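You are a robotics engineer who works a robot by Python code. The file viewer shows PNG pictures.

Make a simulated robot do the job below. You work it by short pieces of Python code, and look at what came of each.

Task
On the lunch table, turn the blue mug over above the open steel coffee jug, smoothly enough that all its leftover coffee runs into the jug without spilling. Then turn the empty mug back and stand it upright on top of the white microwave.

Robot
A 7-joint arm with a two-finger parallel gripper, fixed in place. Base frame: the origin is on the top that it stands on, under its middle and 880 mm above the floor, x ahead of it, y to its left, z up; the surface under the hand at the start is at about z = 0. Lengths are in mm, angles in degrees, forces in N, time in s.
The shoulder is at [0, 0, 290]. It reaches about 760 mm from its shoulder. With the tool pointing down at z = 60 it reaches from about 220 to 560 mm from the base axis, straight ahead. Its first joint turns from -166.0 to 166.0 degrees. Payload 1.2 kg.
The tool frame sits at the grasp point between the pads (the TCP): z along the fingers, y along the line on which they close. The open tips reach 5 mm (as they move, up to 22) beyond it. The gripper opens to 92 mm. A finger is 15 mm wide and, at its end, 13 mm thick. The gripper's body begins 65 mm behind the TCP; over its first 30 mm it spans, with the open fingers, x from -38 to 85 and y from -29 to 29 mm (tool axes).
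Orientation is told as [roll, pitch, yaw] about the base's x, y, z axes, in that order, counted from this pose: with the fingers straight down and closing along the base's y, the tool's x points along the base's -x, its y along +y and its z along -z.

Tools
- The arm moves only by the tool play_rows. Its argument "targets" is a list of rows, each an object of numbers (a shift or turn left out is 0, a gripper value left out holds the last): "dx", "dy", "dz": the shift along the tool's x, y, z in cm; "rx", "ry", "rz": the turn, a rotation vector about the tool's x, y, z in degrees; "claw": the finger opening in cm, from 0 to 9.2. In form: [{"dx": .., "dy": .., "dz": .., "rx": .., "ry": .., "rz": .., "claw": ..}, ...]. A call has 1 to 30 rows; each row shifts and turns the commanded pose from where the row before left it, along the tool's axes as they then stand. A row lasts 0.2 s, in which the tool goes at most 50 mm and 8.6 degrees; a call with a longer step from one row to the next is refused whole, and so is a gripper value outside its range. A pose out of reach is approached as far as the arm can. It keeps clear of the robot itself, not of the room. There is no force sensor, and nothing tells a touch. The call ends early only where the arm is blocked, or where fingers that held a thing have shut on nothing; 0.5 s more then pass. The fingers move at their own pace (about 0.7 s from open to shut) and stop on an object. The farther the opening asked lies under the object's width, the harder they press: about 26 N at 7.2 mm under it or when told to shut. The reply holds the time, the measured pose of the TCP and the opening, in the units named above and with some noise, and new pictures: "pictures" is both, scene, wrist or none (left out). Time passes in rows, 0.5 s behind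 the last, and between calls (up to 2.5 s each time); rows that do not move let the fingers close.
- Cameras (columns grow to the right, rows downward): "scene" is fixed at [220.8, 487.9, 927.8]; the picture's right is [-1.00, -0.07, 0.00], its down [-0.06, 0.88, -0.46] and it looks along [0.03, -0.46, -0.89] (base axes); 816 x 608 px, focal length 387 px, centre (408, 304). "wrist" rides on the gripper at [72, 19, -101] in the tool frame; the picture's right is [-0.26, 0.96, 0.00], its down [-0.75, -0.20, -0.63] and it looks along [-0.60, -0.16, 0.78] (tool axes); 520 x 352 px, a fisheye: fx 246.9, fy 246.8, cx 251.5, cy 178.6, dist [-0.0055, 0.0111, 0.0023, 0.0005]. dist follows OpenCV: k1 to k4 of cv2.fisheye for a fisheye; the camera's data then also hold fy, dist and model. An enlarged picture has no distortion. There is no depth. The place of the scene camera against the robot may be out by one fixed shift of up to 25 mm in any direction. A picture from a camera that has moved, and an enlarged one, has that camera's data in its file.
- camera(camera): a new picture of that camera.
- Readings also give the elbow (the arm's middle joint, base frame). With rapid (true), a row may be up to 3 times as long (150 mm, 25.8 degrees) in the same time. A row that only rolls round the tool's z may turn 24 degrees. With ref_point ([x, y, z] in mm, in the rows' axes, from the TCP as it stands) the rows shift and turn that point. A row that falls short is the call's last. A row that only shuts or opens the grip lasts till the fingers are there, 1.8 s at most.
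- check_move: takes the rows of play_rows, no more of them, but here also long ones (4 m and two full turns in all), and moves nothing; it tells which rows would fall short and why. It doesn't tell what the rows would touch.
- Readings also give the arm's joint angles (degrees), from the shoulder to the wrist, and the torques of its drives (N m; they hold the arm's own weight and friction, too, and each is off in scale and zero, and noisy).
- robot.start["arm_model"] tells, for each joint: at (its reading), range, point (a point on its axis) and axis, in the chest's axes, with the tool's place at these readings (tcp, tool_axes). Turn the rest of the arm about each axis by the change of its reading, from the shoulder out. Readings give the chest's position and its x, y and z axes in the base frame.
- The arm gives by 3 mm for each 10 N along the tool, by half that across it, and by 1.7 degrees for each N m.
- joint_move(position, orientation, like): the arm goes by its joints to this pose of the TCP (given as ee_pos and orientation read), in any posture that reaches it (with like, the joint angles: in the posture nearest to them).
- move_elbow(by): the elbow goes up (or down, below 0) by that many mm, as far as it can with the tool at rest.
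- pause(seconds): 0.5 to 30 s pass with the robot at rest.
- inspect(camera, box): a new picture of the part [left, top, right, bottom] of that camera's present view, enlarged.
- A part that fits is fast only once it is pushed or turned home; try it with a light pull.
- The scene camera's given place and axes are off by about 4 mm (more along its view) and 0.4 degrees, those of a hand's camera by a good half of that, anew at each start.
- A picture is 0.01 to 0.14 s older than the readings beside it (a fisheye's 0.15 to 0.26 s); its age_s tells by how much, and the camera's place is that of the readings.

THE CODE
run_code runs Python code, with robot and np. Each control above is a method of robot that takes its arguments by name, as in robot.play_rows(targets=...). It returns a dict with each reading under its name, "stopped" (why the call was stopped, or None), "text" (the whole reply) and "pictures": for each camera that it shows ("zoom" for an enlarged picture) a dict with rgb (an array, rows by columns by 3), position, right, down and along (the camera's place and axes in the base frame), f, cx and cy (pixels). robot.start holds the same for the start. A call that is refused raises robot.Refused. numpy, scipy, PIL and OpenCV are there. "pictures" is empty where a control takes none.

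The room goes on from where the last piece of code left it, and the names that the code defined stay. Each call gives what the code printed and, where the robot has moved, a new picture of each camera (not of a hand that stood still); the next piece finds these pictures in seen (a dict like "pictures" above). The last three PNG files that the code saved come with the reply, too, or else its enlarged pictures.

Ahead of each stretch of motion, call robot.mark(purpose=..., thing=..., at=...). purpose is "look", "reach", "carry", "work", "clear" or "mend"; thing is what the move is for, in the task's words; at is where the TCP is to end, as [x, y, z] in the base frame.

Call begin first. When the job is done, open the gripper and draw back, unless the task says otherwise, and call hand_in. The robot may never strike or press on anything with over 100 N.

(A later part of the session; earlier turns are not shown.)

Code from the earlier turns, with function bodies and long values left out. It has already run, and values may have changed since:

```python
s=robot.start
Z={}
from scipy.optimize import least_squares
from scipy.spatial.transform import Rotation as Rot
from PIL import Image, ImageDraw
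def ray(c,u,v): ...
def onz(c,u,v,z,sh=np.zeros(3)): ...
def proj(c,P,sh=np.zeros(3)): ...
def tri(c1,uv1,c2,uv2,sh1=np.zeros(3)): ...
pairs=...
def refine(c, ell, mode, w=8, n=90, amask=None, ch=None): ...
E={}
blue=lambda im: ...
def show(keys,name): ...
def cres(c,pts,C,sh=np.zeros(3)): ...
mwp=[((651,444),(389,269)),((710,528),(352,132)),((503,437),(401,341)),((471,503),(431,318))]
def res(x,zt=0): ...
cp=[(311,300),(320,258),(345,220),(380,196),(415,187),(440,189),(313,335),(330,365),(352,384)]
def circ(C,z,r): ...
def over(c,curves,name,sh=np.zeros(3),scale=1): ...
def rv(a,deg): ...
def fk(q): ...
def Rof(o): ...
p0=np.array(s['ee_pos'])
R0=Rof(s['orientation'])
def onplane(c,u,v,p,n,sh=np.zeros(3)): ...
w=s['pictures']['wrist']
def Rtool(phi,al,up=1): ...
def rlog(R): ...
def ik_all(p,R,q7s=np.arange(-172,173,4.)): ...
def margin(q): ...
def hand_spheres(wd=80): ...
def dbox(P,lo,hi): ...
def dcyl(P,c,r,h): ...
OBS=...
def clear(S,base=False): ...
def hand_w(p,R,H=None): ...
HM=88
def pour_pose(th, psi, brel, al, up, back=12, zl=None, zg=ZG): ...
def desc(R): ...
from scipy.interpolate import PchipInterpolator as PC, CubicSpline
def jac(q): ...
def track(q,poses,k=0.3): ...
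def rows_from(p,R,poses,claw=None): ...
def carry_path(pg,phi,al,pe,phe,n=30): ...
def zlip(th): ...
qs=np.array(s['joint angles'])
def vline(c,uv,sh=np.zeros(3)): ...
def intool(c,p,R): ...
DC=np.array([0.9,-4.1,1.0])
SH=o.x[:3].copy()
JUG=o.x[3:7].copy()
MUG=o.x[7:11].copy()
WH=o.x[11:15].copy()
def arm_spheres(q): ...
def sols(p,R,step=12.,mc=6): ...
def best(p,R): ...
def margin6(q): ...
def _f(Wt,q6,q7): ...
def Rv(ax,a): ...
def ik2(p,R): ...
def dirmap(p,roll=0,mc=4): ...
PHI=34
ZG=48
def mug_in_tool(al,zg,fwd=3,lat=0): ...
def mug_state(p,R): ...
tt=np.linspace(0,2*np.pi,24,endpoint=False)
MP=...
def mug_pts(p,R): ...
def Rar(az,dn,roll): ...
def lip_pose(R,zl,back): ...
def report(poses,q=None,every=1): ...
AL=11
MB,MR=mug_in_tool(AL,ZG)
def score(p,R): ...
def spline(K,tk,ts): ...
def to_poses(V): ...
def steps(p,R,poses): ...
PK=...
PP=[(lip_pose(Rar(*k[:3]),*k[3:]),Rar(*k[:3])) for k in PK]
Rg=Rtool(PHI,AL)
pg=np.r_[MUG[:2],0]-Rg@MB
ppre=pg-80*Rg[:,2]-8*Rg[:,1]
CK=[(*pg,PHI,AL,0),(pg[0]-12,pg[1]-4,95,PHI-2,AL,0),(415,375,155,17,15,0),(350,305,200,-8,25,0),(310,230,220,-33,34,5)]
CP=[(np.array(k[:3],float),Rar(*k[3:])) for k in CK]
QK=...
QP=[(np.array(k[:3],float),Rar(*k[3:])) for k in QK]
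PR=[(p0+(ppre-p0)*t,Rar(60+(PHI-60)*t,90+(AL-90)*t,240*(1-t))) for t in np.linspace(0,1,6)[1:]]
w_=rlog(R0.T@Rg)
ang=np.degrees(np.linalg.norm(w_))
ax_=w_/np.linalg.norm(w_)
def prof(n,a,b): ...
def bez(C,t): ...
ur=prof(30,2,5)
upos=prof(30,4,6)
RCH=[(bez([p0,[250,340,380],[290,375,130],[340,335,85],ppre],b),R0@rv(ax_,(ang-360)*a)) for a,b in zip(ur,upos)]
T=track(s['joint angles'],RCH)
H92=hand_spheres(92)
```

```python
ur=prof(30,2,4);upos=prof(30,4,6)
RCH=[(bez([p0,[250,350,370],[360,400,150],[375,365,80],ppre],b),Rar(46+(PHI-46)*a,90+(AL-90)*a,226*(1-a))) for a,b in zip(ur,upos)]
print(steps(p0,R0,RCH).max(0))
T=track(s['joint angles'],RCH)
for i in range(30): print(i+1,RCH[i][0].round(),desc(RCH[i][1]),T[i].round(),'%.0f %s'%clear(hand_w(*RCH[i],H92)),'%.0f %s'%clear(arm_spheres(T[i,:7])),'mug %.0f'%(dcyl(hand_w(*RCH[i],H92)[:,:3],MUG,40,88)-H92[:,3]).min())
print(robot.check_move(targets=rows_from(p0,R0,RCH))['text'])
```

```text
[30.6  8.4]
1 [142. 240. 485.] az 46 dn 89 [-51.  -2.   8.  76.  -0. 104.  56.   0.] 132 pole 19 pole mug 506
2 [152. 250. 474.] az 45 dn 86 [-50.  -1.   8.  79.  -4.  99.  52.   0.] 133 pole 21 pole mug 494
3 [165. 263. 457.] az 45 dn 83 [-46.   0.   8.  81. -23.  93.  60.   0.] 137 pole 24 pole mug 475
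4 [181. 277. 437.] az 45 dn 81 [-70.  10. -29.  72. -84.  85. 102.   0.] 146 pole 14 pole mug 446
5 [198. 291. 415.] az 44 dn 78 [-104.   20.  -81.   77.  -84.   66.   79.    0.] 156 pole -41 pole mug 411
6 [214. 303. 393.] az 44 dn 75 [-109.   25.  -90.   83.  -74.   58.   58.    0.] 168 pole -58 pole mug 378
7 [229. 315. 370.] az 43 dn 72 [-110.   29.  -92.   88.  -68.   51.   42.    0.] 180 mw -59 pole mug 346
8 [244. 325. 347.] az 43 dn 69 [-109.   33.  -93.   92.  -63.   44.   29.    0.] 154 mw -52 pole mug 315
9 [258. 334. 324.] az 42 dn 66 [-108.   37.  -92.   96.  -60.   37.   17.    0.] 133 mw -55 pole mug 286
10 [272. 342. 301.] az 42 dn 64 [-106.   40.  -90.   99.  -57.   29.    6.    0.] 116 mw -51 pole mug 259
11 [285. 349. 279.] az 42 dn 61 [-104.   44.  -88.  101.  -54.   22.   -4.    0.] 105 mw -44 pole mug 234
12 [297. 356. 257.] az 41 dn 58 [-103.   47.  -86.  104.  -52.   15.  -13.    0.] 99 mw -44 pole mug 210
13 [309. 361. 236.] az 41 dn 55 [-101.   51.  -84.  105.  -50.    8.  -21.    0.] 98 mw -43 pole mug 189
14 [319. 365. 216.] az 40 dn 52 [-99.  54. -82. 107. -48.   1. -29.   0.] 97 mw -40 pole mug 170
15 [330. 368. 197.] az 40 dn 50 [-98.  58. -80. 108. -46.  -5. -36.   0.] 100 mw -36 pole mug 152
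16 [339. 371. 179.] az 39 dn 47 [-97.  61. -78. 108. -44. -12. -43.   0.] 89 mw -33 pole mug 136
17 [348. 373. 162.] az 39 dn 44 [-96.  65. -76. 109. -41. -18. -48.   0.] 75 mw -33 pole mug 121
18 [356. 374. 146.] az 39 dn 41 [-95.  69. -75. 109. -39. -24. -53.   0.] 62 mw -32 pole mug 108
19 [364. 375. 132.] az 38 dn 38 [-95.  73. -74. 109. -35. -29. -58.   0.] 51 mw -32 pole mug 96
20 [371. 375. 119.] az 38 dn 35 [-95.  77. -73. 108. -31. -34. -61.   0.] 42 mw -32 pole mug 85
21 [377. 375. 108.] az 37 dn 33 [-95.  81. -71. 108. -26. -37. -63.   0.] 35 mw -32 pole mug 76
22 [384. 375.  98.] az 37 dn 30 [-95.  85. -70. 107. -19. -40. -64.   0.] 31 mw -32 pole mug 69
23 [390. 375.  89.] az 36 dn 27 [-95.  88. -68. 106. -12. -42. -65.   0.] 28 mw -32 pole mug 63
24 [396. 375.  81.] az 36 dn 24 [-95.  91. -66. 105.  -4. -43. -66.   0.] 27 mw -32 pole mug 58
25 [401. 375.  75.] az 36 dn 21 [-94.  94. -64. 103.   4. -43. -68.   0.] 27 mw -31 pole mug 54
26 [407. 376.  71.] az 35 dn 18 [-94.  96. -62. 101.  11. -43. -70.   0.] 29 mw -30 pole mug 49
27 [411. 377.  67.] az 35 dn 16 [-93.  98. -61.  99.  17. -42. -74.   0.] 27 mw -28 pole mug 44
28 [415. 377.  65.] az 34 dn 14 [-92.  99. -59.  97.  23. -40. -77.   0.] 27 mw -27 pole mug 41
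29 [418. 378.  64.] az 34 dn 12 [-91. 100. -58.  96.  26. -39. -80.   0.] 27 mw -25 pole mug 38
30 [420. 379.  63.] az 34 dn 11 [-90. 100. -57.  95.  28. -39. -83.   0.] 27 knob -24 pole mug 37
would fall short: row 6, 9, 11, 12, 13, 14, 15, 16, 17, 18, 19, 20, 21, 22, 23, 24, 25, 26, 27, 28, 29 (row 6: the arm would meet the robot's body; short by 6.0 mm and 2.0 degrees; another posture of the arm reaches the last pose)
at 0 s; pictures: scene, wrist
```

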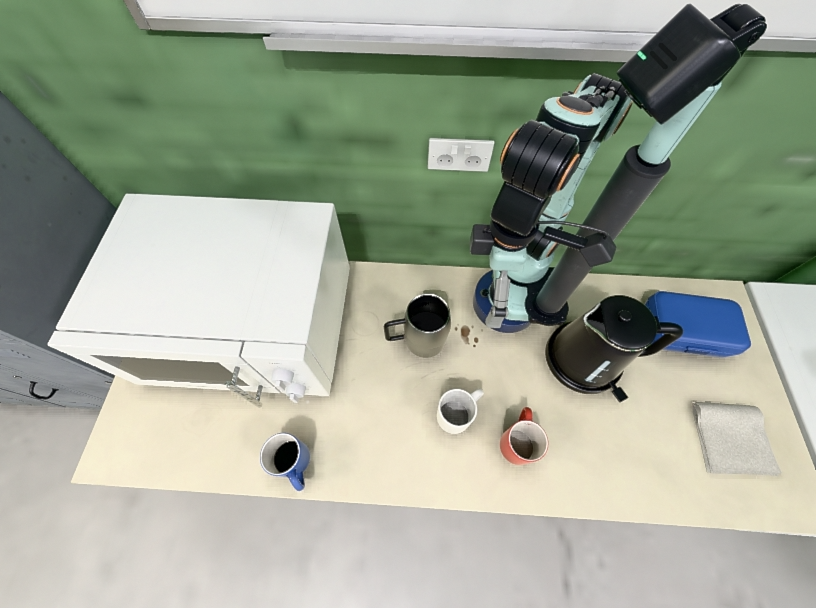

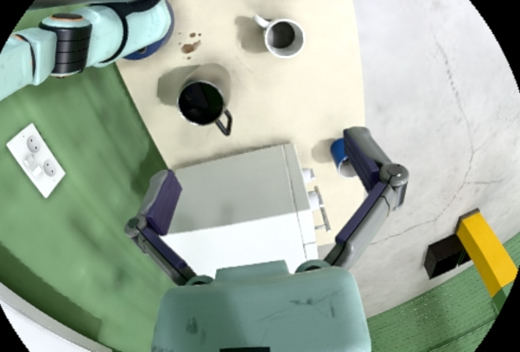

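```python
ppre=pg-85*Rg[:,2]-10*Rg[:,1]+[0,0,6]
Q,c=ik2(ppre,Rg);m=(Q[:,6]<-120)&(Q[:,1]>0)&(Q[:,0]<0);Q,c=Q[m],c[m]
for q,cc in sorted(zip(Q.tolist(),c),key=lambda x:x[0][6])[::2]: print(np.array(q),round(cc))
qpre=Q[np.argmin(abs(Q[:,6]+146))];print(ppre,qpre)
u=(ppre-p0)/np.linalg.norm(ppre-p0);JL=[]
for t in np.linspace(0,1,21):
    q=qs+(qpre-qs)*t;p,R,_,_=fk(q);JL.append((p,R))
    print('%.2f'%t,p.round(),desc(R),'dev %.0f'%np.linalg.norm(np.cross(p-p0,u)),'%.0f %s'%clear(hand_w(p,R,H92)),'%.0f %s'%clear(arm_spheres(q)),'mug %.0f'%(dcyl(hand_w(p,R,H92)[:,:3],MUG,40,88)-H92[:,3]).min())
print(robot.check_move(targets=rows_from(p0,R0,JL[1:]))['text'])
print(robot.check_move(targets=rows_from(p0,R0,JL[2::2]+CP+PP+QP[:3]))['text'])
```

```text
[ -34.8   71.8   19.6   96.9   27.   -67.1 -172. ] 47
[ -37.8   71.3   16.3   96.7   29.8  -66.1 -166. ] 44
[ -40.9   71.    12.9   96.5   32.2  -65.  -160.4] 41
[ -42.8   71.    10.7   96.4   33.5  -64.3 -157. ] 39
[ -46.3   71.     6.5   96.3   35.5  -62.9 -151.1] 35
[ -48.2   71.1    4.3   96.2   36.3  -62.1 -148.1] 33
[ -52.1   71.5   -0.5   96.1   37.7  -60.5 -142.1] 28
[ -54.1   71.8   -3.    96.    38.2  -59.6 -139.1] 26
[ -58.3   72.8   -8.2   95.9   39.   -57.7 -133.1] 21
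[ -60.4   73.4  -10.9   95.9   39.2  -56.7 -130.1] 19
[ -64.    74.7  -15.6   95.9   39.2  -55.  -125.1] 14
[ -66.9   75.9  -19.5   95.9   39.1  -53.6 -121.1] 11
[414.4 377.4  70.2] [ -50.1   71.3    2.    96.1   37.1  -61.4 -145.1]
0.00 [137. 235. 491.] az -43 dn 90 dev 0 134 pole 19 pole mug 511
0.05 [160. 266. 468.] az 69 dn 86 dev 23 155 pole 20 pole mug 481
0.10 [185. 294. 445.] az 65 dn 82 dev 43 175 pole 20 pole mug 448
0.15 [210. 319. 421.] az 60 dn 79 dev 59 196 pole 24 pole mug 402
0.20 [235. 341. 396.] az 55 dn 75 dev 73 197 mw 28 pole mug 359
0.25 [260. 360. 371.] az 50 dn 72 dev 83 163 mw 28 pole mug 319
0.30 [285. 375. 346.] az 46 dn 68 dev 91 136 mw 28 pole mug 282
0.35 [309. 387. 320.] az 41 dn 64 dev 96 117 mw 28 pole mug 250
0.40 [332. 395. 295.] az 37 dn 60 dev 98 107 mw 28 pole mug 222
0.45 [354. 401. 271.] az 33 dn 56 dev 98 106 mw 28 pole mug 198
0.50 [374. 404. 247.] az 30 dn 52 dev 96 104 mw 29 pole mug 166
0.55 [391. 405. 225.] az 28 dn 48 dev 93 76 mw 28 pole mug 131
0.60 [407. 404. 203.] az 26 dn 43 dev 88 53 mw 28 pole mug 99
0.65 [419. 402. 183.] az 24 dn 39 dev 82 34 mw 28 pole mug 70
0.70 [429. 399. 164.] az 24 dn 34 dev 75 19 mw 29 pole mug 48
0.75 [435. 395. 146.] az 24 dn 30 dev 67 10 mw 29 pole mug 33
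0.80 [438. 391. 130.] az 24 dn 26 dev 58 6 mw 29 pole mug 28
0.85 [438. 388. 114.] az 26 dn 22 dev 46 9 mw 29 pole mug 30
0.90 [434. 384.  99.] az 28 dn 18 dev 33 19 mw 30 pole mug 33
0.95 [426. 381.  84.] az 31 dn 14 dev 18 27 knob 30 pole mug 35
1.00 [414. 377.  70.] az 34 dn 11 dev 0 27 mw 30 pole mug 40
every row is in reach
every row is in reach
at 0 s; pictures: scene, wrist
```

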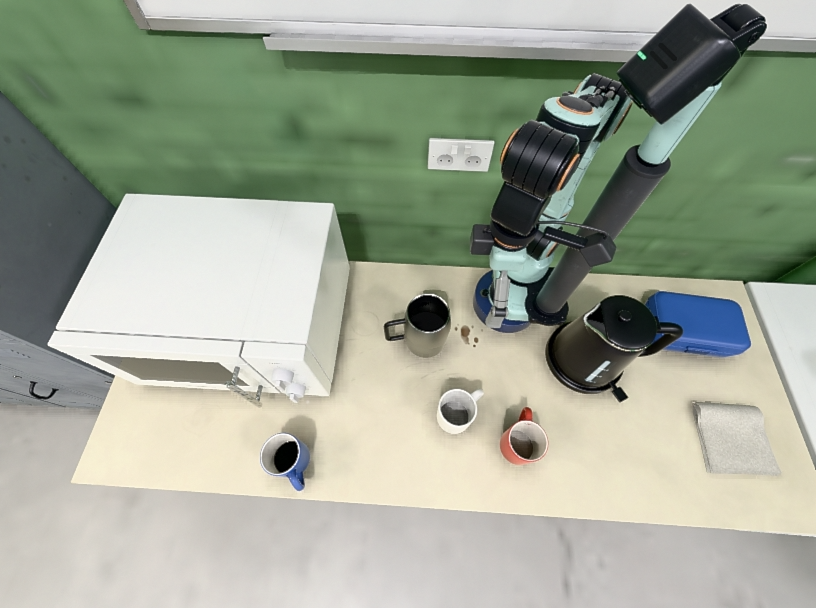

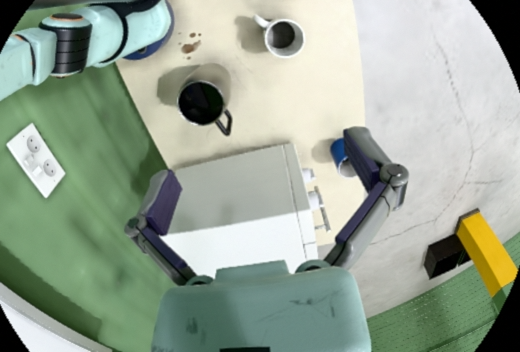

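```python
ur=prof(30,2,4);RCH=[]
for t in ur:
    q=qs+(qpre-qs)*t;p,R,_,_=fk(q)
    bump=t**2*(1-t)/0.148
    RCH.append((p+np.array([-42,-14,-8])*bump,R))
RCH[-1]=(ppre,Rg)
print(steps(p0,R0,RCH).T)
for i in range(0,30): print(i+1,RCH[i][0].round(),desc(RCH[i][1]),'%.0f %s'%clear(hand_w(*RCH[i],H92)),'mug %.0f'%(dcyl(hand_w(*RCH[i],H92)[:,:3],MUG,40,88)-H92[:,3]).min())
print(robot.check_move(targets=rows_from(p0,R0,RCH))['text'])
```

```text
[[16.4 27.3 30.7 29.8 28.9 28.  27.2 26.3 25.5 24.6 23.8 23.  22.1 21.2 20.3 19.4 18.4 17.4 16.4 15.4 14.3 13.3 12.3 11.4 10.6  9.8  8.8  7.1  5.   2.4]
 [ 3.1  5.5  6.3  6.2  6.3  6.3  6.4  6.6  6.7  6.9  7.1  7.4  7.6  7.9  8.1  8.4  8.6  8.8  9.1  9.3  9.4  9.6  9.8  9.9 10.  10.1  9.6  8.2  6.   3.1]]
1 [145. 247. 483.] az 71 dn 89 141 pole mug 500
2 [159. 265. 469.] az 69 dn 86 154 pole mug 482
3 [175. 285. 452.] az 66 dn 84 167 pole mug 460
4 [191. 304. 435.] az 63 dn 81 180 pole mug 431
5 [207. 320. 417.] az 60 dn 78 193 pole mug 400
6 [223. 335. 399.] az 56 dn 76 205 pole mug 370
7 [238. 348. 381.] az 53 dn 73 185 mw mug 342
8 [252. 359. 362.] az 49 dn 71 164 mw mug 315
9 [267. 369. 343.] az 46 dn 68 145 mw mug 290
10 [281. 376. 324.] az 43 dn 65 130 mw mug 267
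11 [294. 382. 306.] az 39 dn 63 118 mw mug 245
12 [307. 387. 287.] az 37 dn 60 110 mw mug 225
13 [320. 390. 269.] az 34 dn 57 106 mw mug 207
14 [331. 392. 251.] az 32 dn 54 105 mw mug 190
15 [342. 392. 234.] az 30 dn 51 102 mw mug 175
16 [352. 392. 218.] az 28 dn 48 103 mw mug 157
17 [362. 391. 202.] az 26 dn 45 99 mw mug 136
18 [371. 390. 187.] az 25 dn 41 85 mw mug 118
19 [378. 388. 173.] az 24 dn 38 73 mw mug 101
20 [385. 385. 159.] az 24 dn 35 62 mw mug 87
21 [392. 383. 147.] az 24 dn 32 53 mw mug 76
22 [397. 381. 135.] az 24 dn 29 45 mw mug 68
23 [402. 379. 123.] az 24 dn 26 40 mw mug 63
24 [405. 378. 113.] az 25 dn 23 37 mw mug 58
25 [409. 377. 103.] az 26 dn 20 36 mw mug 53
26 [411. 376.  93.] az 28 dn 17 32 mw mug 48
27 [413. 376.  85.] az 30 dn 15 28 mw mug 46
28 [414. 377.  78.] az 32 dn 13 26 mw mug 44
29 [414. 377.  73.] az 33 dn 12 27 mw mug 41
30 [414. 377.  70.] az 34 dn 11 27 mw mug 40
every row is in reach
at 0 s; pictures: scene, wrist
```

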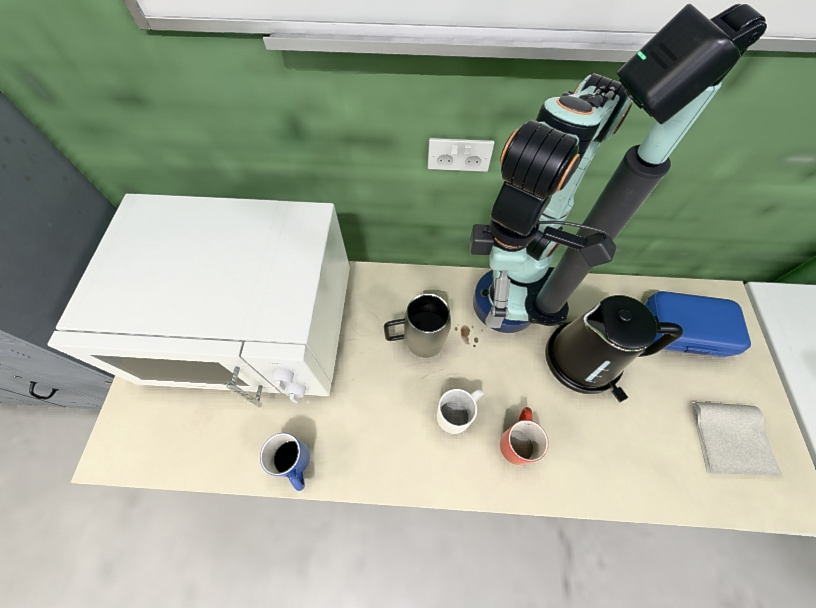

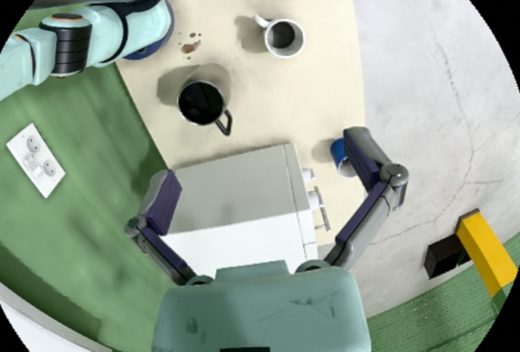

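```python
def rch(t):
    q=qs+(qpre-qs)*t;p,R,_,_=fk(q);return p+np.array([-42,-14,-8])*t**2*(1-t)/0.148,R
td=np.linspace(0,1,201);D=[rch(t) for t in td];cum=np.r_[0,np.cumsum(steps(*D[0],D[1:])[:,1])]
RCH=[rch(np.interp(a*cum[-1],cum,td)) for a in prof(30,3,4)];RCH[-1]=(ppre,Rg)
st=steps(p0,R0,RCH);print(st.max(0))
rows=rows_from(p0,R0,RCH);ck=robot.check_move(targets=rows)['text'];print(ck)
if ck.startswith('every') and st[:,1].max()<8.6 and st[:,0].max()<50:
    robot.mark(purpose='reach',thing='blue mug',at=[float(v) for v in pg.round()])
    r=robot.play_rows(targets=rows);print(r['text']);CMD=RCH[-1]
    Z['w2']=robot.inspect(camera='wrist',box=[150,110,350,300])['pictures']['zoom']
    Z['s2']=robot.inspect(camera='scene',box=[240,370,420,505])['pictures']['zoom']
```

```text
[38.9  8.3]
every row is in reach
time: 6.5
ee_pos: [415.0, 379.1, 70.6]
orientation: [0.6, 79.1, -145.4]
grip_width: 91.8
joint angles: [-76.2, 81.4, -32.4, 95.9, 37.0, -48.4, -108.4]
joint torques: [0.53, -8.85, -3.0, -1.27, 1.11, -0.26, 0.01]
elbow: [86.4, 277.9, 307.1]
joints allow a turn about the tool's z of: [360.0, 0.0]
chest position: [0.4, -0.0, 289.3]
chest axes: [[1.0, 0.0, 0.0], [0.0, 1.0, 0.0], [0.0, 0.0, 1.0]]
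at 7 s; pictures: scene, wrist, 038_zoom.png, 039_zoom.png
```

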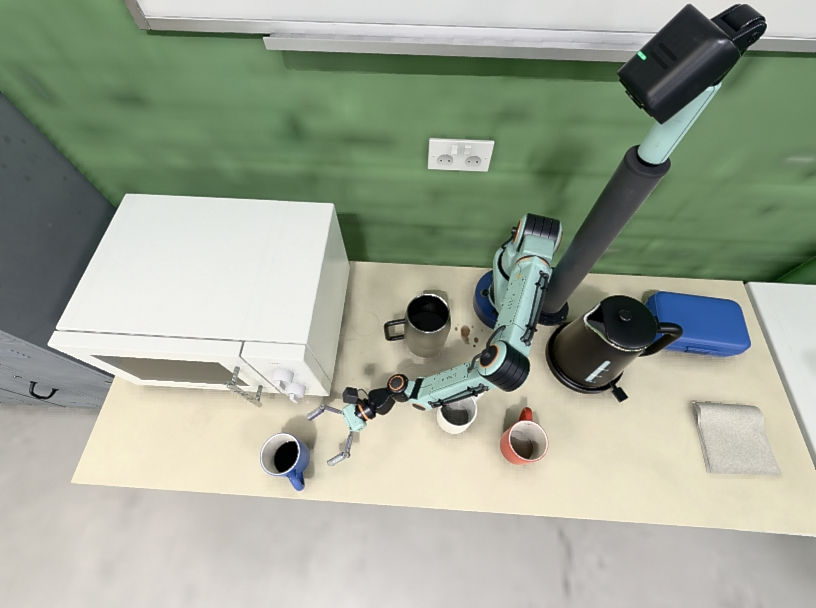

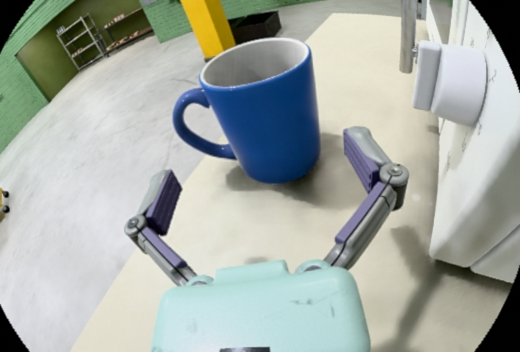

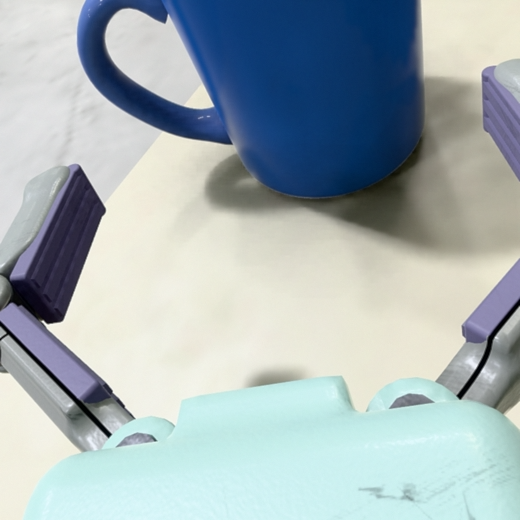

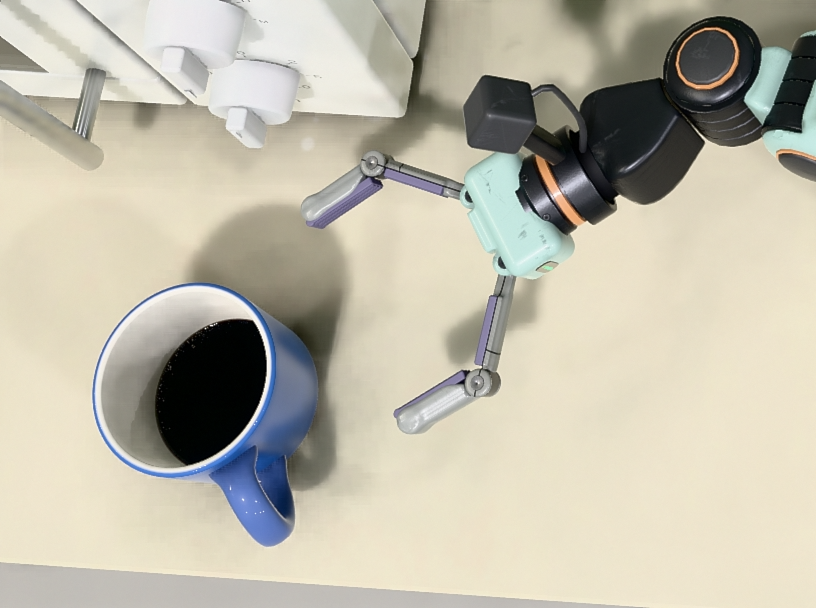

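```python
rr=robot.camera(camera='wrist');print(rr['text'])
zz=robot.inspect(camera='wrist',box=[160,25,335,200]);print(zz['text'])
def cur(r): return np.array(r['ee_pos']),Rof(r['orientation'])
pc,Rc=cur(zz) if 'ee_pos' in zz else cur(r)
print('meas-cmd',pc-CMD[0],np.degrees(rlog(CMD[1].T@Rc)))
def fixw(c,R):
    c=dict(c);c['position']=c['position']+R@DC;return c
Z['w3']=fixw(zz['pictures']['zoom'],Rc);print('cam in tool',Rc.T@(Z['w3']['position']-pc))
over(Z['w3'],[circ(MUG,87.5,38.8),circ(MUG,0,38)],'a.png',scale=2)
Image.fromarray(Z['w3']['rgb']).resize((1040,1040),Image.BICUBIC).save('b.png')
fp=np.array([[7.5,45.9,4.8],[-7.5,45.9,4.8],[7.5,-45.9,4.8],[7.5,45.9,-31],[7.5,-45.9,-31],[11,52.8,-36.5],[11,-52.8,-36.5]])
over(Z['s2'],[fp@Rc.T+pc],'c.png',SH,scale=2)
print(proj(Z['s2'],fp@Rc.T+pc,SH))
```

```text
taken
2.45 times; it has an f, cx and cy of its own
meas-cmd [0.6 1.7 0.4] [-0.   0.1 -0.1]
cam in tool [ 71.2  16.3 -99.9]
[[309.1 226.3]
 [321.8 229.3]
 [391.8 409.3]
 [375.4 184.5]
 [461.  365.1]
 [376.7 164.3]
 [476.  372.4]]
at 7 s; pictures: a.png, b.png, c.png
```

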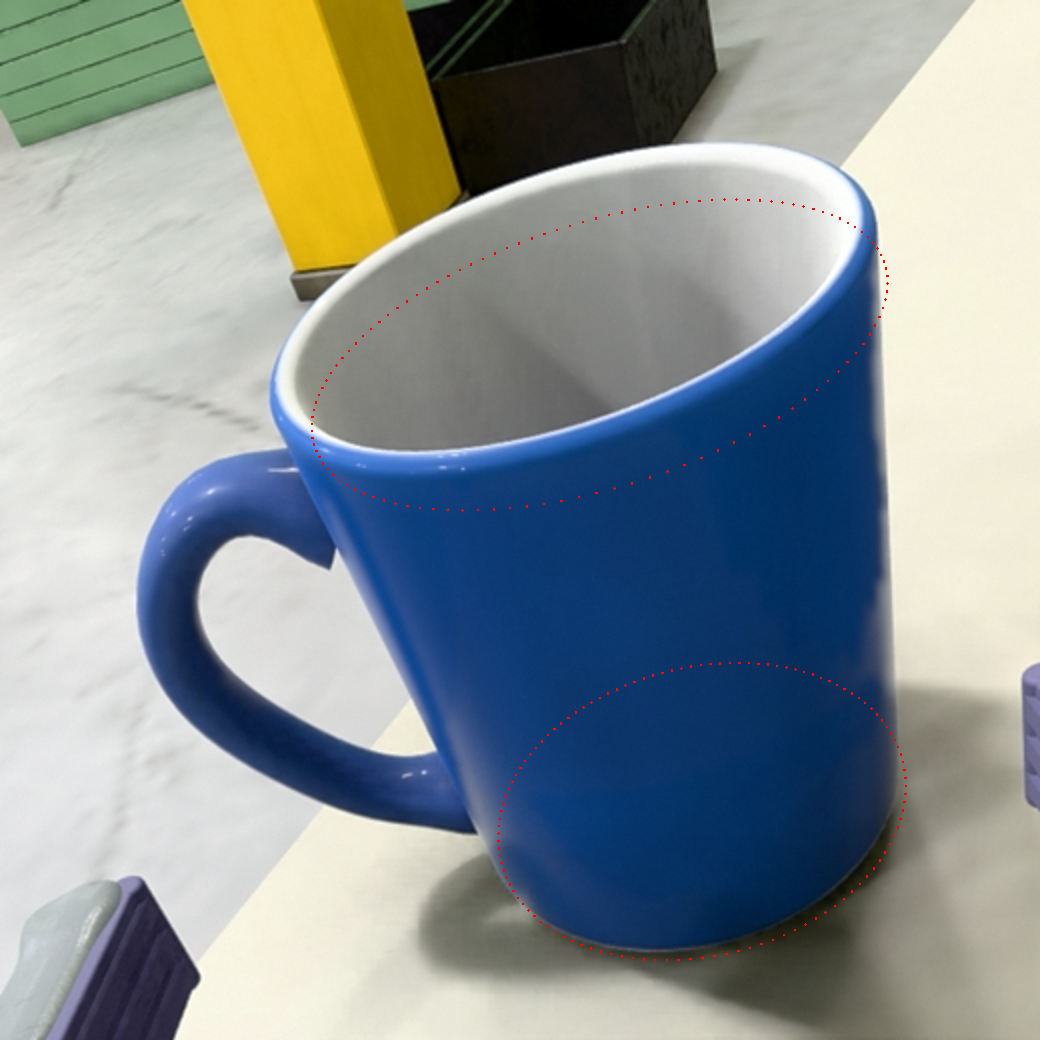

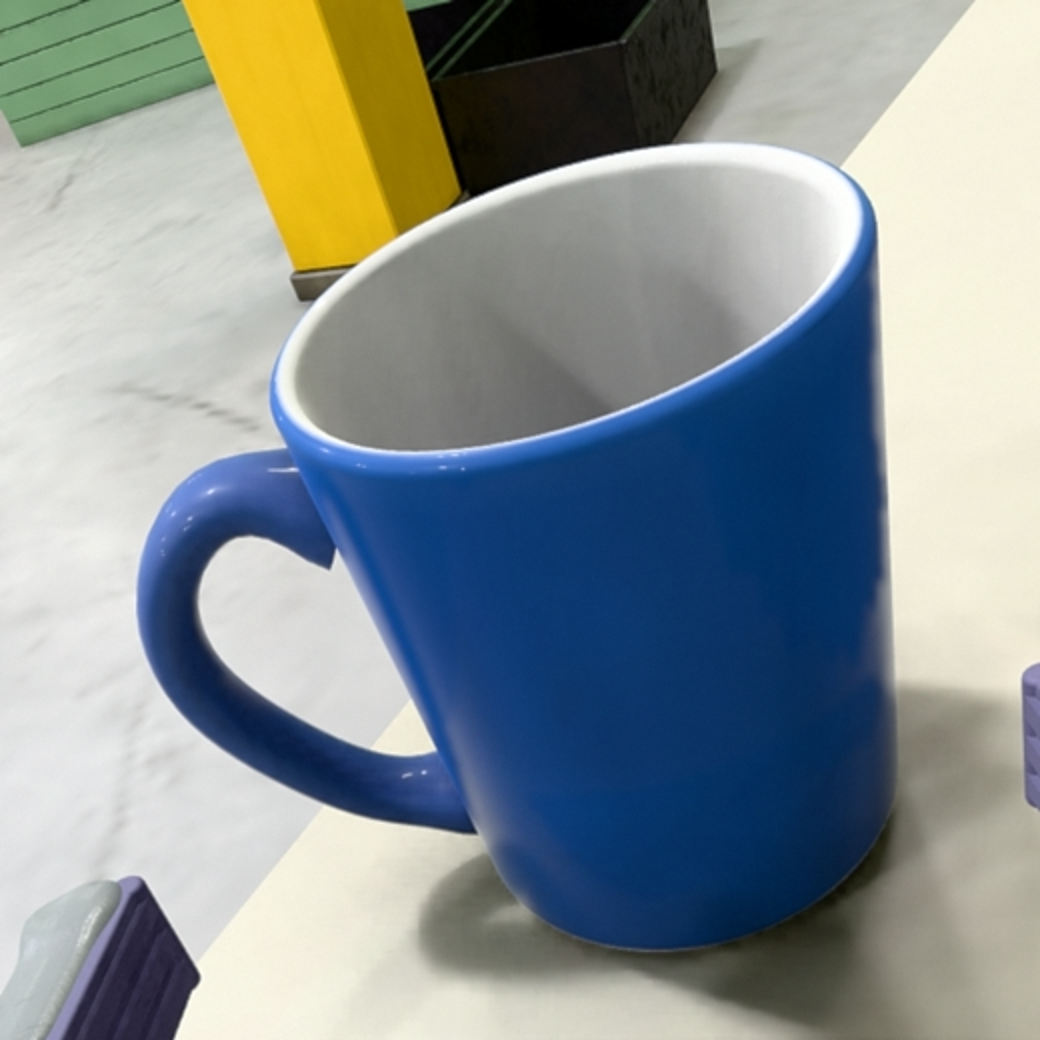

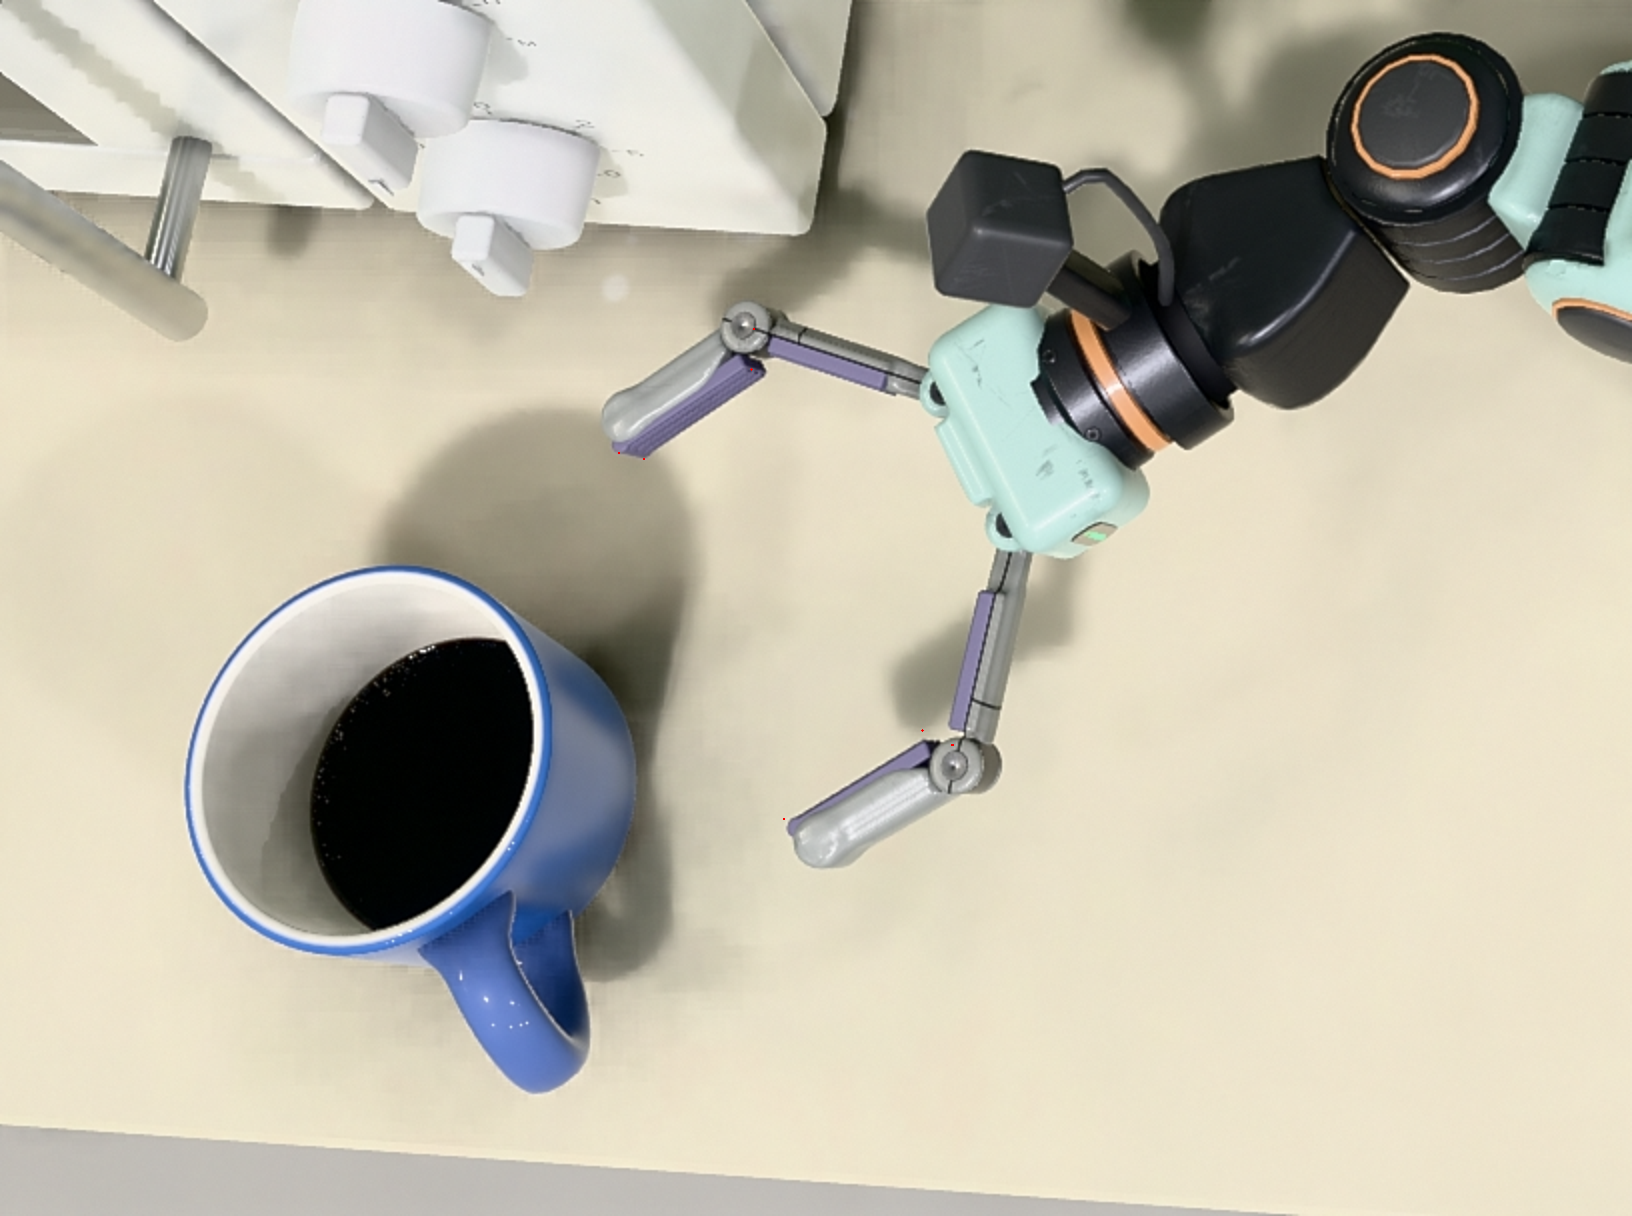

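```python
h=lambda L:[((u+.5)/2-.5,(v+.5)/2-.5) for u,v in L]
E['w3']=refine(Z['w3'],h([(279,392),(310,435),(400,455),(550,440),(700,380),(820,295),(863,215),(820,163),(720,145),(560,168),(420,228),(310,320)]),'up',4,ch=blue,amask=lambda p:p[1]>185-(p[0]-140)*.30)
show([('w3','w3')],'a.png')
Z['s_mug2']=robot.inspect(camera='scene',box=[250,390,370,500])['pictures']['zoom']
Z['s_base2']=robot.inspect(camera='scene',box=[455,250,575,350])['pictures']['zoom']
Z['w4']=fixw(robot.inspect(camera='wrist',box=[370,0,520,150])['pictures']['zoom'],Rc)
Image.fromarray(Z['s_base2']['rgb']).save('b.png');Image.fromarray(Z['w4']['rgb']).save('c.png')
CAM0=np.array([70.8,16.1,-99.5])
def adj_s(c,x):
    d=dict(c);Rr=Rot.from_rotvec(np.radians(x[3:6])).as_matrix();d['position']=c['position']+x[:3]
    for k in ('right','down','along'): d[k]=Rr@c[k]
    return d
WT={k:R0.T@w[k] for k in ('right','down','along')}
def adj_w(c,p,R,x):
    d=dict(c);Rr=Rot.from_rotvec(np.radians(x[3:6])).as_matrix();d['position']=p+R@(CAM0+x[:3])
    for k in WT: d[k]=R@Rr@WT[k]
    return d
def cres_px(c,pts,C):
    t=np.linspace(0,2*np.pi,361);q=proj(c,np.stack([C[0]+C[3]*np.cos(t),C[1]+C[3]*np.sin(t),np.full_like(t,C[2])],1))
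    pts=np.array(pts,float);i=np.linalg.norm(pts[:,None]-(q[None,:-1]+q[None,1:])/2,axis=2).argmin(1);tg=q[i+1]-q[i];tg/=np.linalg.norm(tg,axis=1)[:,None]
    d=pts-q[i];return d[:,0]*tg[:,1]-d[:,1]*tg[:,0]
mbot=h([(520,900),(560,930),(610,947),(660,951),(720,944),(780,922),(840,880),(880,835)])
def res2(x):
    xs,xw=x[:6],x[6:12];J,M,Wm=x[12:16],x[16:20],x[20:24];zt=x[24];kn=x[25:28];pt=x[28:30];dp=x[30:33];rb=x[33]
    S_={k:adj_s(Z[k],xs) for k in ('s_white','s_jug','s_mug','s_mw','s2','s_rob')};W_={k:adj_w(Z[k],p0,R0,xw) for k in ('w_white','w_jug','w_mug','w_mw','w_fl','w_fr')};w3=adj_w(Z['w3'],pc+dp,Rc,xw)
    r=[xs[3:]/.3,xw[:3]/2,xw[3:]/.2,dp/.7,[zt/1.0]]
    for a,b in pairs: r.append((proj(W_['w_white'],onz(S_['s_white'],*a,zt))[0]-b)/.8)
    r+=[cres_px(S_['s_jug'],E['s_jug'],J)/4,cres_px(W_['w_jug'],E['w_jug'],J)/4,cres_px(S_['s_mug'],E['s_mug_in'],M)/3,cres_px(W_['w_mug'],E['w_mug_in'],M)/3,cres_px(w3,E['w3'],M)/3,cres_px(S_['s_white'],E['s_white'],Wm)/3,cres_px(W_['w_white'],E['w_white'],Wm)/3,cres_px(w3,mbot,[M[0],M[1],zt+1,rb])/3]
    for a,b in mwp: r.append([tri(S_['s_mw'],a,W_['w_mw'],b)[1]/2])
    m=np.array([1,-1,1]);P=np.array([pt[0],45.9,pt[1]])
    r+=[(proj(W_['w_fr'],p0+R0@kn)[0]-(338,318))/3,(proj(W_['w_fl'],p0+R0@(kn*m))[0]-(160,343))/3,(proj(W_['w_fr'],p0+R0@P)[0]-(67,143))/3,(proj(W_['w_fl'],p0+R0@(P*m))[0]-(379,73))/3]
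    r+=[(proj(S_['s2'],pc+dp+Rc@kn)[0]-h([(744,324)])[0])/1,(proj(S_['s2'],pc+dp+Rc@(kn*m))[0]-h([(954,765)])[0])/1,(proj(S_['s2'],pc+dp+Rc@P)[0]-h([(620,453)])[0])/1.5,(proj(S_['s2'],pc+dp+Rc@(P*m))[0]-h([(789,824)])[0])/1.5]
    return np.concatenate([np.ravel(v) for v in r])
x2=np.r_[SH,0,0,0,np.zeros(6),JUG,MUG,WH,0,9,55,-36,7,4,0,0,0,37]
o2=least_squares(res2,x2,loss='soft_l1',diff_step=None,x_scale='jac');X=o2.x
print('scene',X[:6].round(2).tolist(),'wrist',X[6:12].round(2).tolist());print('jug',X[12:16],'mug',X[16:20],'white',X[20:24],'zt',X[24],'kn',X[25:30],'dp',X[30:33],'rb',X[33]);print(o2.fun[:23],o2.fun[-28:])
```

```text
scene [5.8, -5.33, -21.28, 0.56, 0.02, -0.07] wrist [-0.66, -0.15, -1.27, -0.23, -0.04, -0.07]
jug [206.5 113.4 147.3  45.3] mug [483.5 414.3  94.9  38.1] white [134.7 301.8  91.9  40.2] zt 0.14498818636455504 kn [  8.   55.9 -34.4   6.7   3.9] dp [-0.  -0.4  0. ] rb 36.33067434740388
[ 1.9  0.1 -0.2 -0.3 -0.1 -0.6 -1.2 -0.2 -0.4 -0.1 -0.5  0.   0.1  0.2  0.5 -0.1 -0.2 -1.2  0.6 -0.1  0.5 -0.  -0.7] [ 0.4  0.4  0.3  0.2 -0.  -0.1 -0.3 -1.4  0.1  0.4  1.1  0.3 -0.3  0.2 -0.4  0.2 -1.3 -0.1  0.2  0.1 -0.7 -0.2 -0.2 -0.2  0.2 -0.6 -0.4 -2. ]
at 7 s; pictures: a.png, b.png, c.png
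```

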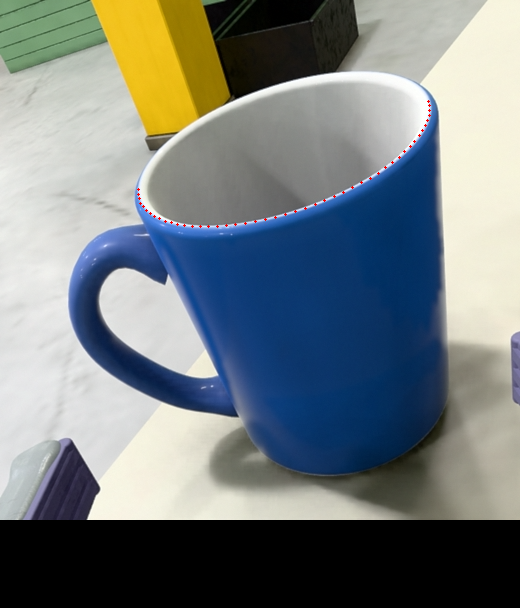

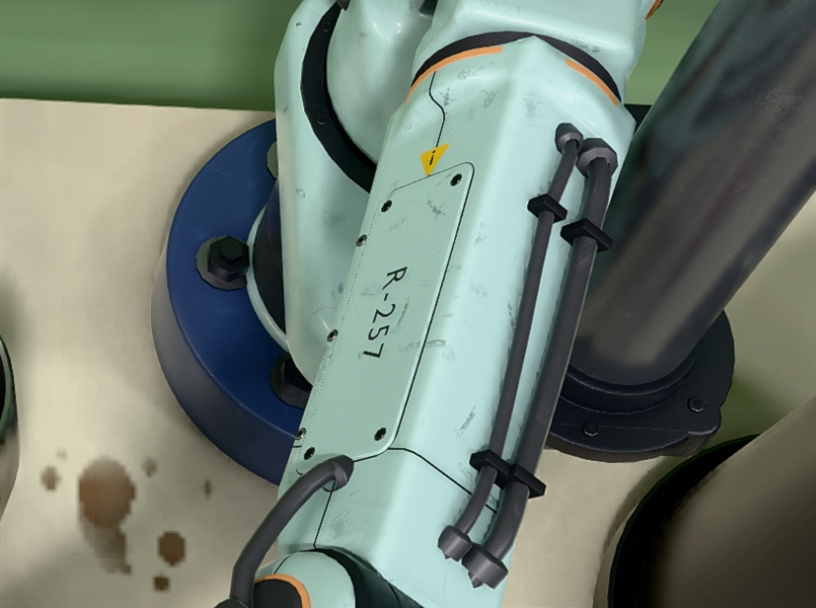

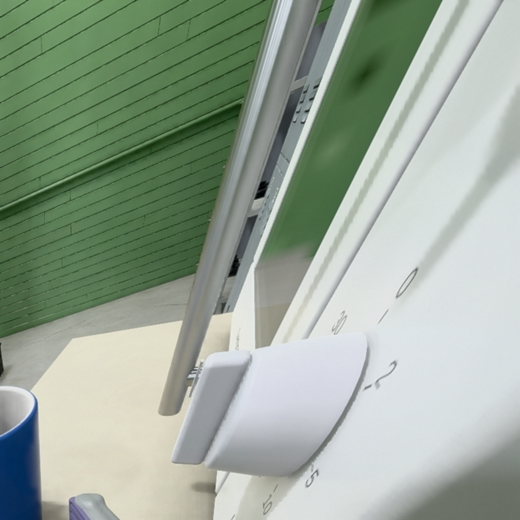

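```python
XS,XW=X[:6].copy(),X[6:12].copy();JUG=X[12:16].copy();MUG=X[16:20].copy();WH=X[20:24].copy()
w3=adj_w(Z['w3'],pc+X[30:33],Rc,XW);sm=adj_s(Z['s_mug'],XS);sh_=adj_s(Z['s_h'],XS)
def pol(P): d=P[:2]-MUG[:2];return np.array([np.hypot(*d),np.degrees(np.arctan2(d[1],d[0])),P[2]])
print('handle top view',[pol(onz(sh_,*p,z)) for p,z in [((287,277),80),((424,188),80),((345,355),78),((440,305),78),((400,445),74),((490,390),74),((470,490),66)]])
for az in (122,126):
    n=np.array([-np.sin(np.radians(az)),np.cos(np.radians(az)),0])
    print(az,'inner',[pol(onplane(w3,*p,np.r_[MUG[:2],0],n))[[0,2]].round(1).tolist() for p in h([(330,569),(290,548),(250,536),(215,555),(198,600),(212,650),(255,695),(320,732),(380,752),(435,750)])])
    print('outer',[pol(onplane(w3,*p,np.r_[MUG[:2],0],n))[[0,2]].round(1).tolist() for p in h([(288,449),(215,462),(160,515),(137,600),(170,700),(260,770),(360,815),(472,833)])])
# wall radius from silhouettes
for p in h([(272,400),(300,470),(345,565),(390,655),(435,745),(480,838),(877,230),(882,380),(889,560),(895,720)]):
    d=ray(w3,*p);o_=w3['position'];t=((MUG[:2]-o_[:2])@d[:2])/(d[:2]@d[:2]);print(pol(o_+t*d))
for r_ in (33,34,35,36):
    oo=least_squares(lambda x:cres(sm,cp,[MUG[0],MUG[1],x[0],r_]),[40]);print(r_,oo.x,oo.fun)
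smw=adj_s(Z['s_mw'],XS);wmw=adj_w(Z['w_mw'],p0,R0,XW)
for a,b in mwp+[((757,229),(106,187))]: print(tri(smw,a,wmw,b))
over(w3,[circ(MUG,MUG[2],MUG[3]),circ(MUG,1,36.3)],'a.png',scale=2)
```

```text
handle top view [array([ 40.5, 112.5,  80. ]), array([ 41. , 143.5,  80. ]), array([ 53.4, 118.4,  78. ]), array([ 54.7, 133.7,  78. ]), array([ 67.5, 120.8,  74. ]), array([ 68.1, 132.7,  74. ]), array([ 76.8, 124.7,  66. ])]
122 inner [[43.6, 63.3], [48.0, 68.3], [52.9, 71.8], [59.4, 70.3], [65.6, 63.7], [67.9, 54.4], [65.2, 44.0], [57.9, 33.5], [49.5, 26.3], [40.0, 24.1]]
outer [[41.8, 83.0], [52.6, 84.0], [64.1, 78.5], [74.8, 66.2], [79.4, 46.9], [71.7, 28.1], [58.7, 12.7], [40.0, 2.4]]
126 inner [[42.7, 65.1], [46.9, 70.2], [51.6, 73.7], [57.8, 72.5], [63.6, 66.3], [65.8, 57.3], [63.2, 47.1], [56.3, 36.5], [48.3, 29.1], [39.2, 26.4]]
outer [[40.9, 84.4], [51.2, 85.6], [62.2, 80.7], [72.2, 69.1], [76.6, 50.6], [69.3, 32.0], [57.0, 16.3], [39.2, 5.0]]
[ 38.9 140.3  95.3]
[ 39.3 140.4  85.7]
[ 39.1 140.3  70.6]
[ 38.4 140.1  54. ]
[ 37.7 139.9  34.7]
[ 37.1 139.6  11.6]
[ 39.8 -67.7  93.1]
[ 39.5 -67.6  74.4]
[ 39.2 -67.5  46.5]
[ 38.8 -67.4  14.7]
33 [27.3] [-0.6 -0.4 -0.   0.1  0.5  0.7  0.4  0.4  0.8]
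34 [23.4] [-0.4 -0.1  0.2  0.   0.  -0.   0.3  0.   0.1]
35 [19.5] [-0.2  0.2  0.4 -0.  -0.4 -0.7  0.3 -0.3 -0.6]
36 [15.6] [-0.   0.6  0.7 -0.  -0.7 -1.3  0.3 -0.6 -1.2]
(array([420.8, 275.3, 266.8]), np.float64(0.16292300455756473))
(array([422.4, 276.3,  17.4]), np.float64(0.8210177627535223))
(array([531.9, 276.2, 267.1]), np.float64(2.17417146945141))
(array([563.8, 316.5, 221.6]), np.float64(0.507123530628841))
(array([424.9, -79.2,   7.4]), np.float64(2.19428980979042))
at 7 s; pictures: a.png
```

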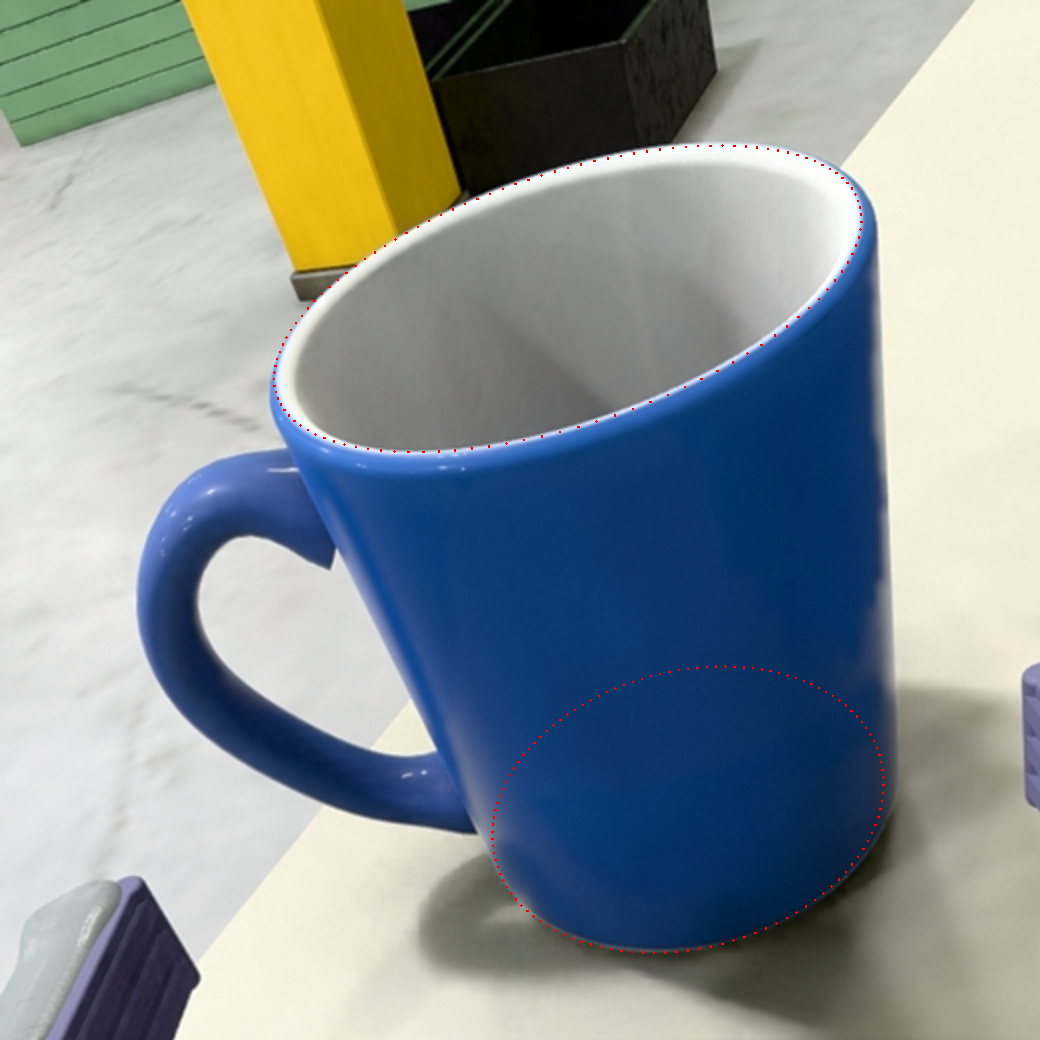

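```python
HM=95.5;ZG=53.5;MB,MR=mug_in_tool(AL,ZG,fwd=3)
MP=np.vstack([np.stack([39.3*np.cos(tt),39.3*np.sin(tt),np.full(24,z)],1) for z in (0,16,32,48,64,80,95.5)]+[[[0,60,83],[0,77,55],[0,70,32],[0,55,16]]])
OBS.update(mw=lambda P:dbox(P,[420,-89,0],[890,276,267]),knob=lambda P:np.minimum(np.minimum(dbox(P,[456,275,60],[503,300,212]),dbox(P,[472,275,60],[486,313,212])),dbox(P,[554,275,35],[576,324,230])),jug=lambda P:np.minimum(dcyl(P,JUG,49,148),dcyl(P,JUG,56,125)))
MC=MUG[:2]+np.array([.2,-.3])
pg=np.r_[MC,0]-Rg@MB
CMD=(pc+X[30:33],Rg)
d0=Rg.T@(CMD[0]-pg);print(pg,d0)
sm3=lambda t:(lambda x:x*x*(3-2*x))(np.clip(t,0,1))
AP=[]
for t in prof(11,2,6):
    k=1-sm3(t/.68);AP.append((pg+Rg@np.array([d0[0]*k,d0[1]*k,d0[2]*(1-t)]),Rg))
for p,R in AP: print(Rg.T@(p-pg),'%.0f %s'%clear(hand_w(p,R,H92)))
rows=rows_from(*CMD,AP,[8.8]*len(AP));ck=robot.check_move(targets=rows)['text'];print(ck)
if ck.startswith('every'):
    robot.mark(purpose='reach',thing='blue mug',at=[float(v) for v in pg.round()])
    r=robot.play_rows(targets=rows);print(r['text']);CMD=AP[-1]
    Z['s3']=robot.inspect(camera='scene',box=[240,410,340,510])['pictures']['zoom']
    Z['w5']=robot.inspect(camera='wrist',box=[60,80,260,280])['pictures']['zoom']
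```

```text
[486.2 415.6  53.5] [  1.6  -9.2 -81.5]
[  1.6  -9.  -76.6] 24 knob
[  1.4  -7.9 -68.1] 20 knob
[  1.   -5.7 -58.3] 17 knob
[  0.6  -3.3 -48.5] 14 knob
[  0.2  -1.2 -38.6] 10 knob
[  0.   -0.1 -29.1] 12 knob
[ -0.   -0.  -20.2] 16 knob
[ -0.   -0.  -12.6] 20 knob
[-0.   0.  -6.4] 24 knob
[-0.  -0.  -2.2] 25 table
[0. 0. 0.] 25 table
every row is in reach
time: 9.1
ee_pos: [486.0, 415.9, 53.6]
orientation: [0.8, 79.2, -145.3]
grip_width: 88.0
joint angles: [-67.8, 90.5, -39.1, 69.9, 22.8, -36.8, -118.4]
joint torques: [0.8, -10.19, -3.26, -1.74, 0.96, -0.28, -0.03]
elbow: [127.5, 260.3, 263.8]
joints allow a turn about the tool's z of: [360.0, -50.0]
chest position: [0.4, -0.0, 289.3]
chest axes: [[1.0, 0.0, 0.0], [0.0, 1.0, 0.0], [0.0, 0.0, 1.0]]
at 9 s; pictures: scene, wrist, 048_zoom.png, 049_zoom.png
```

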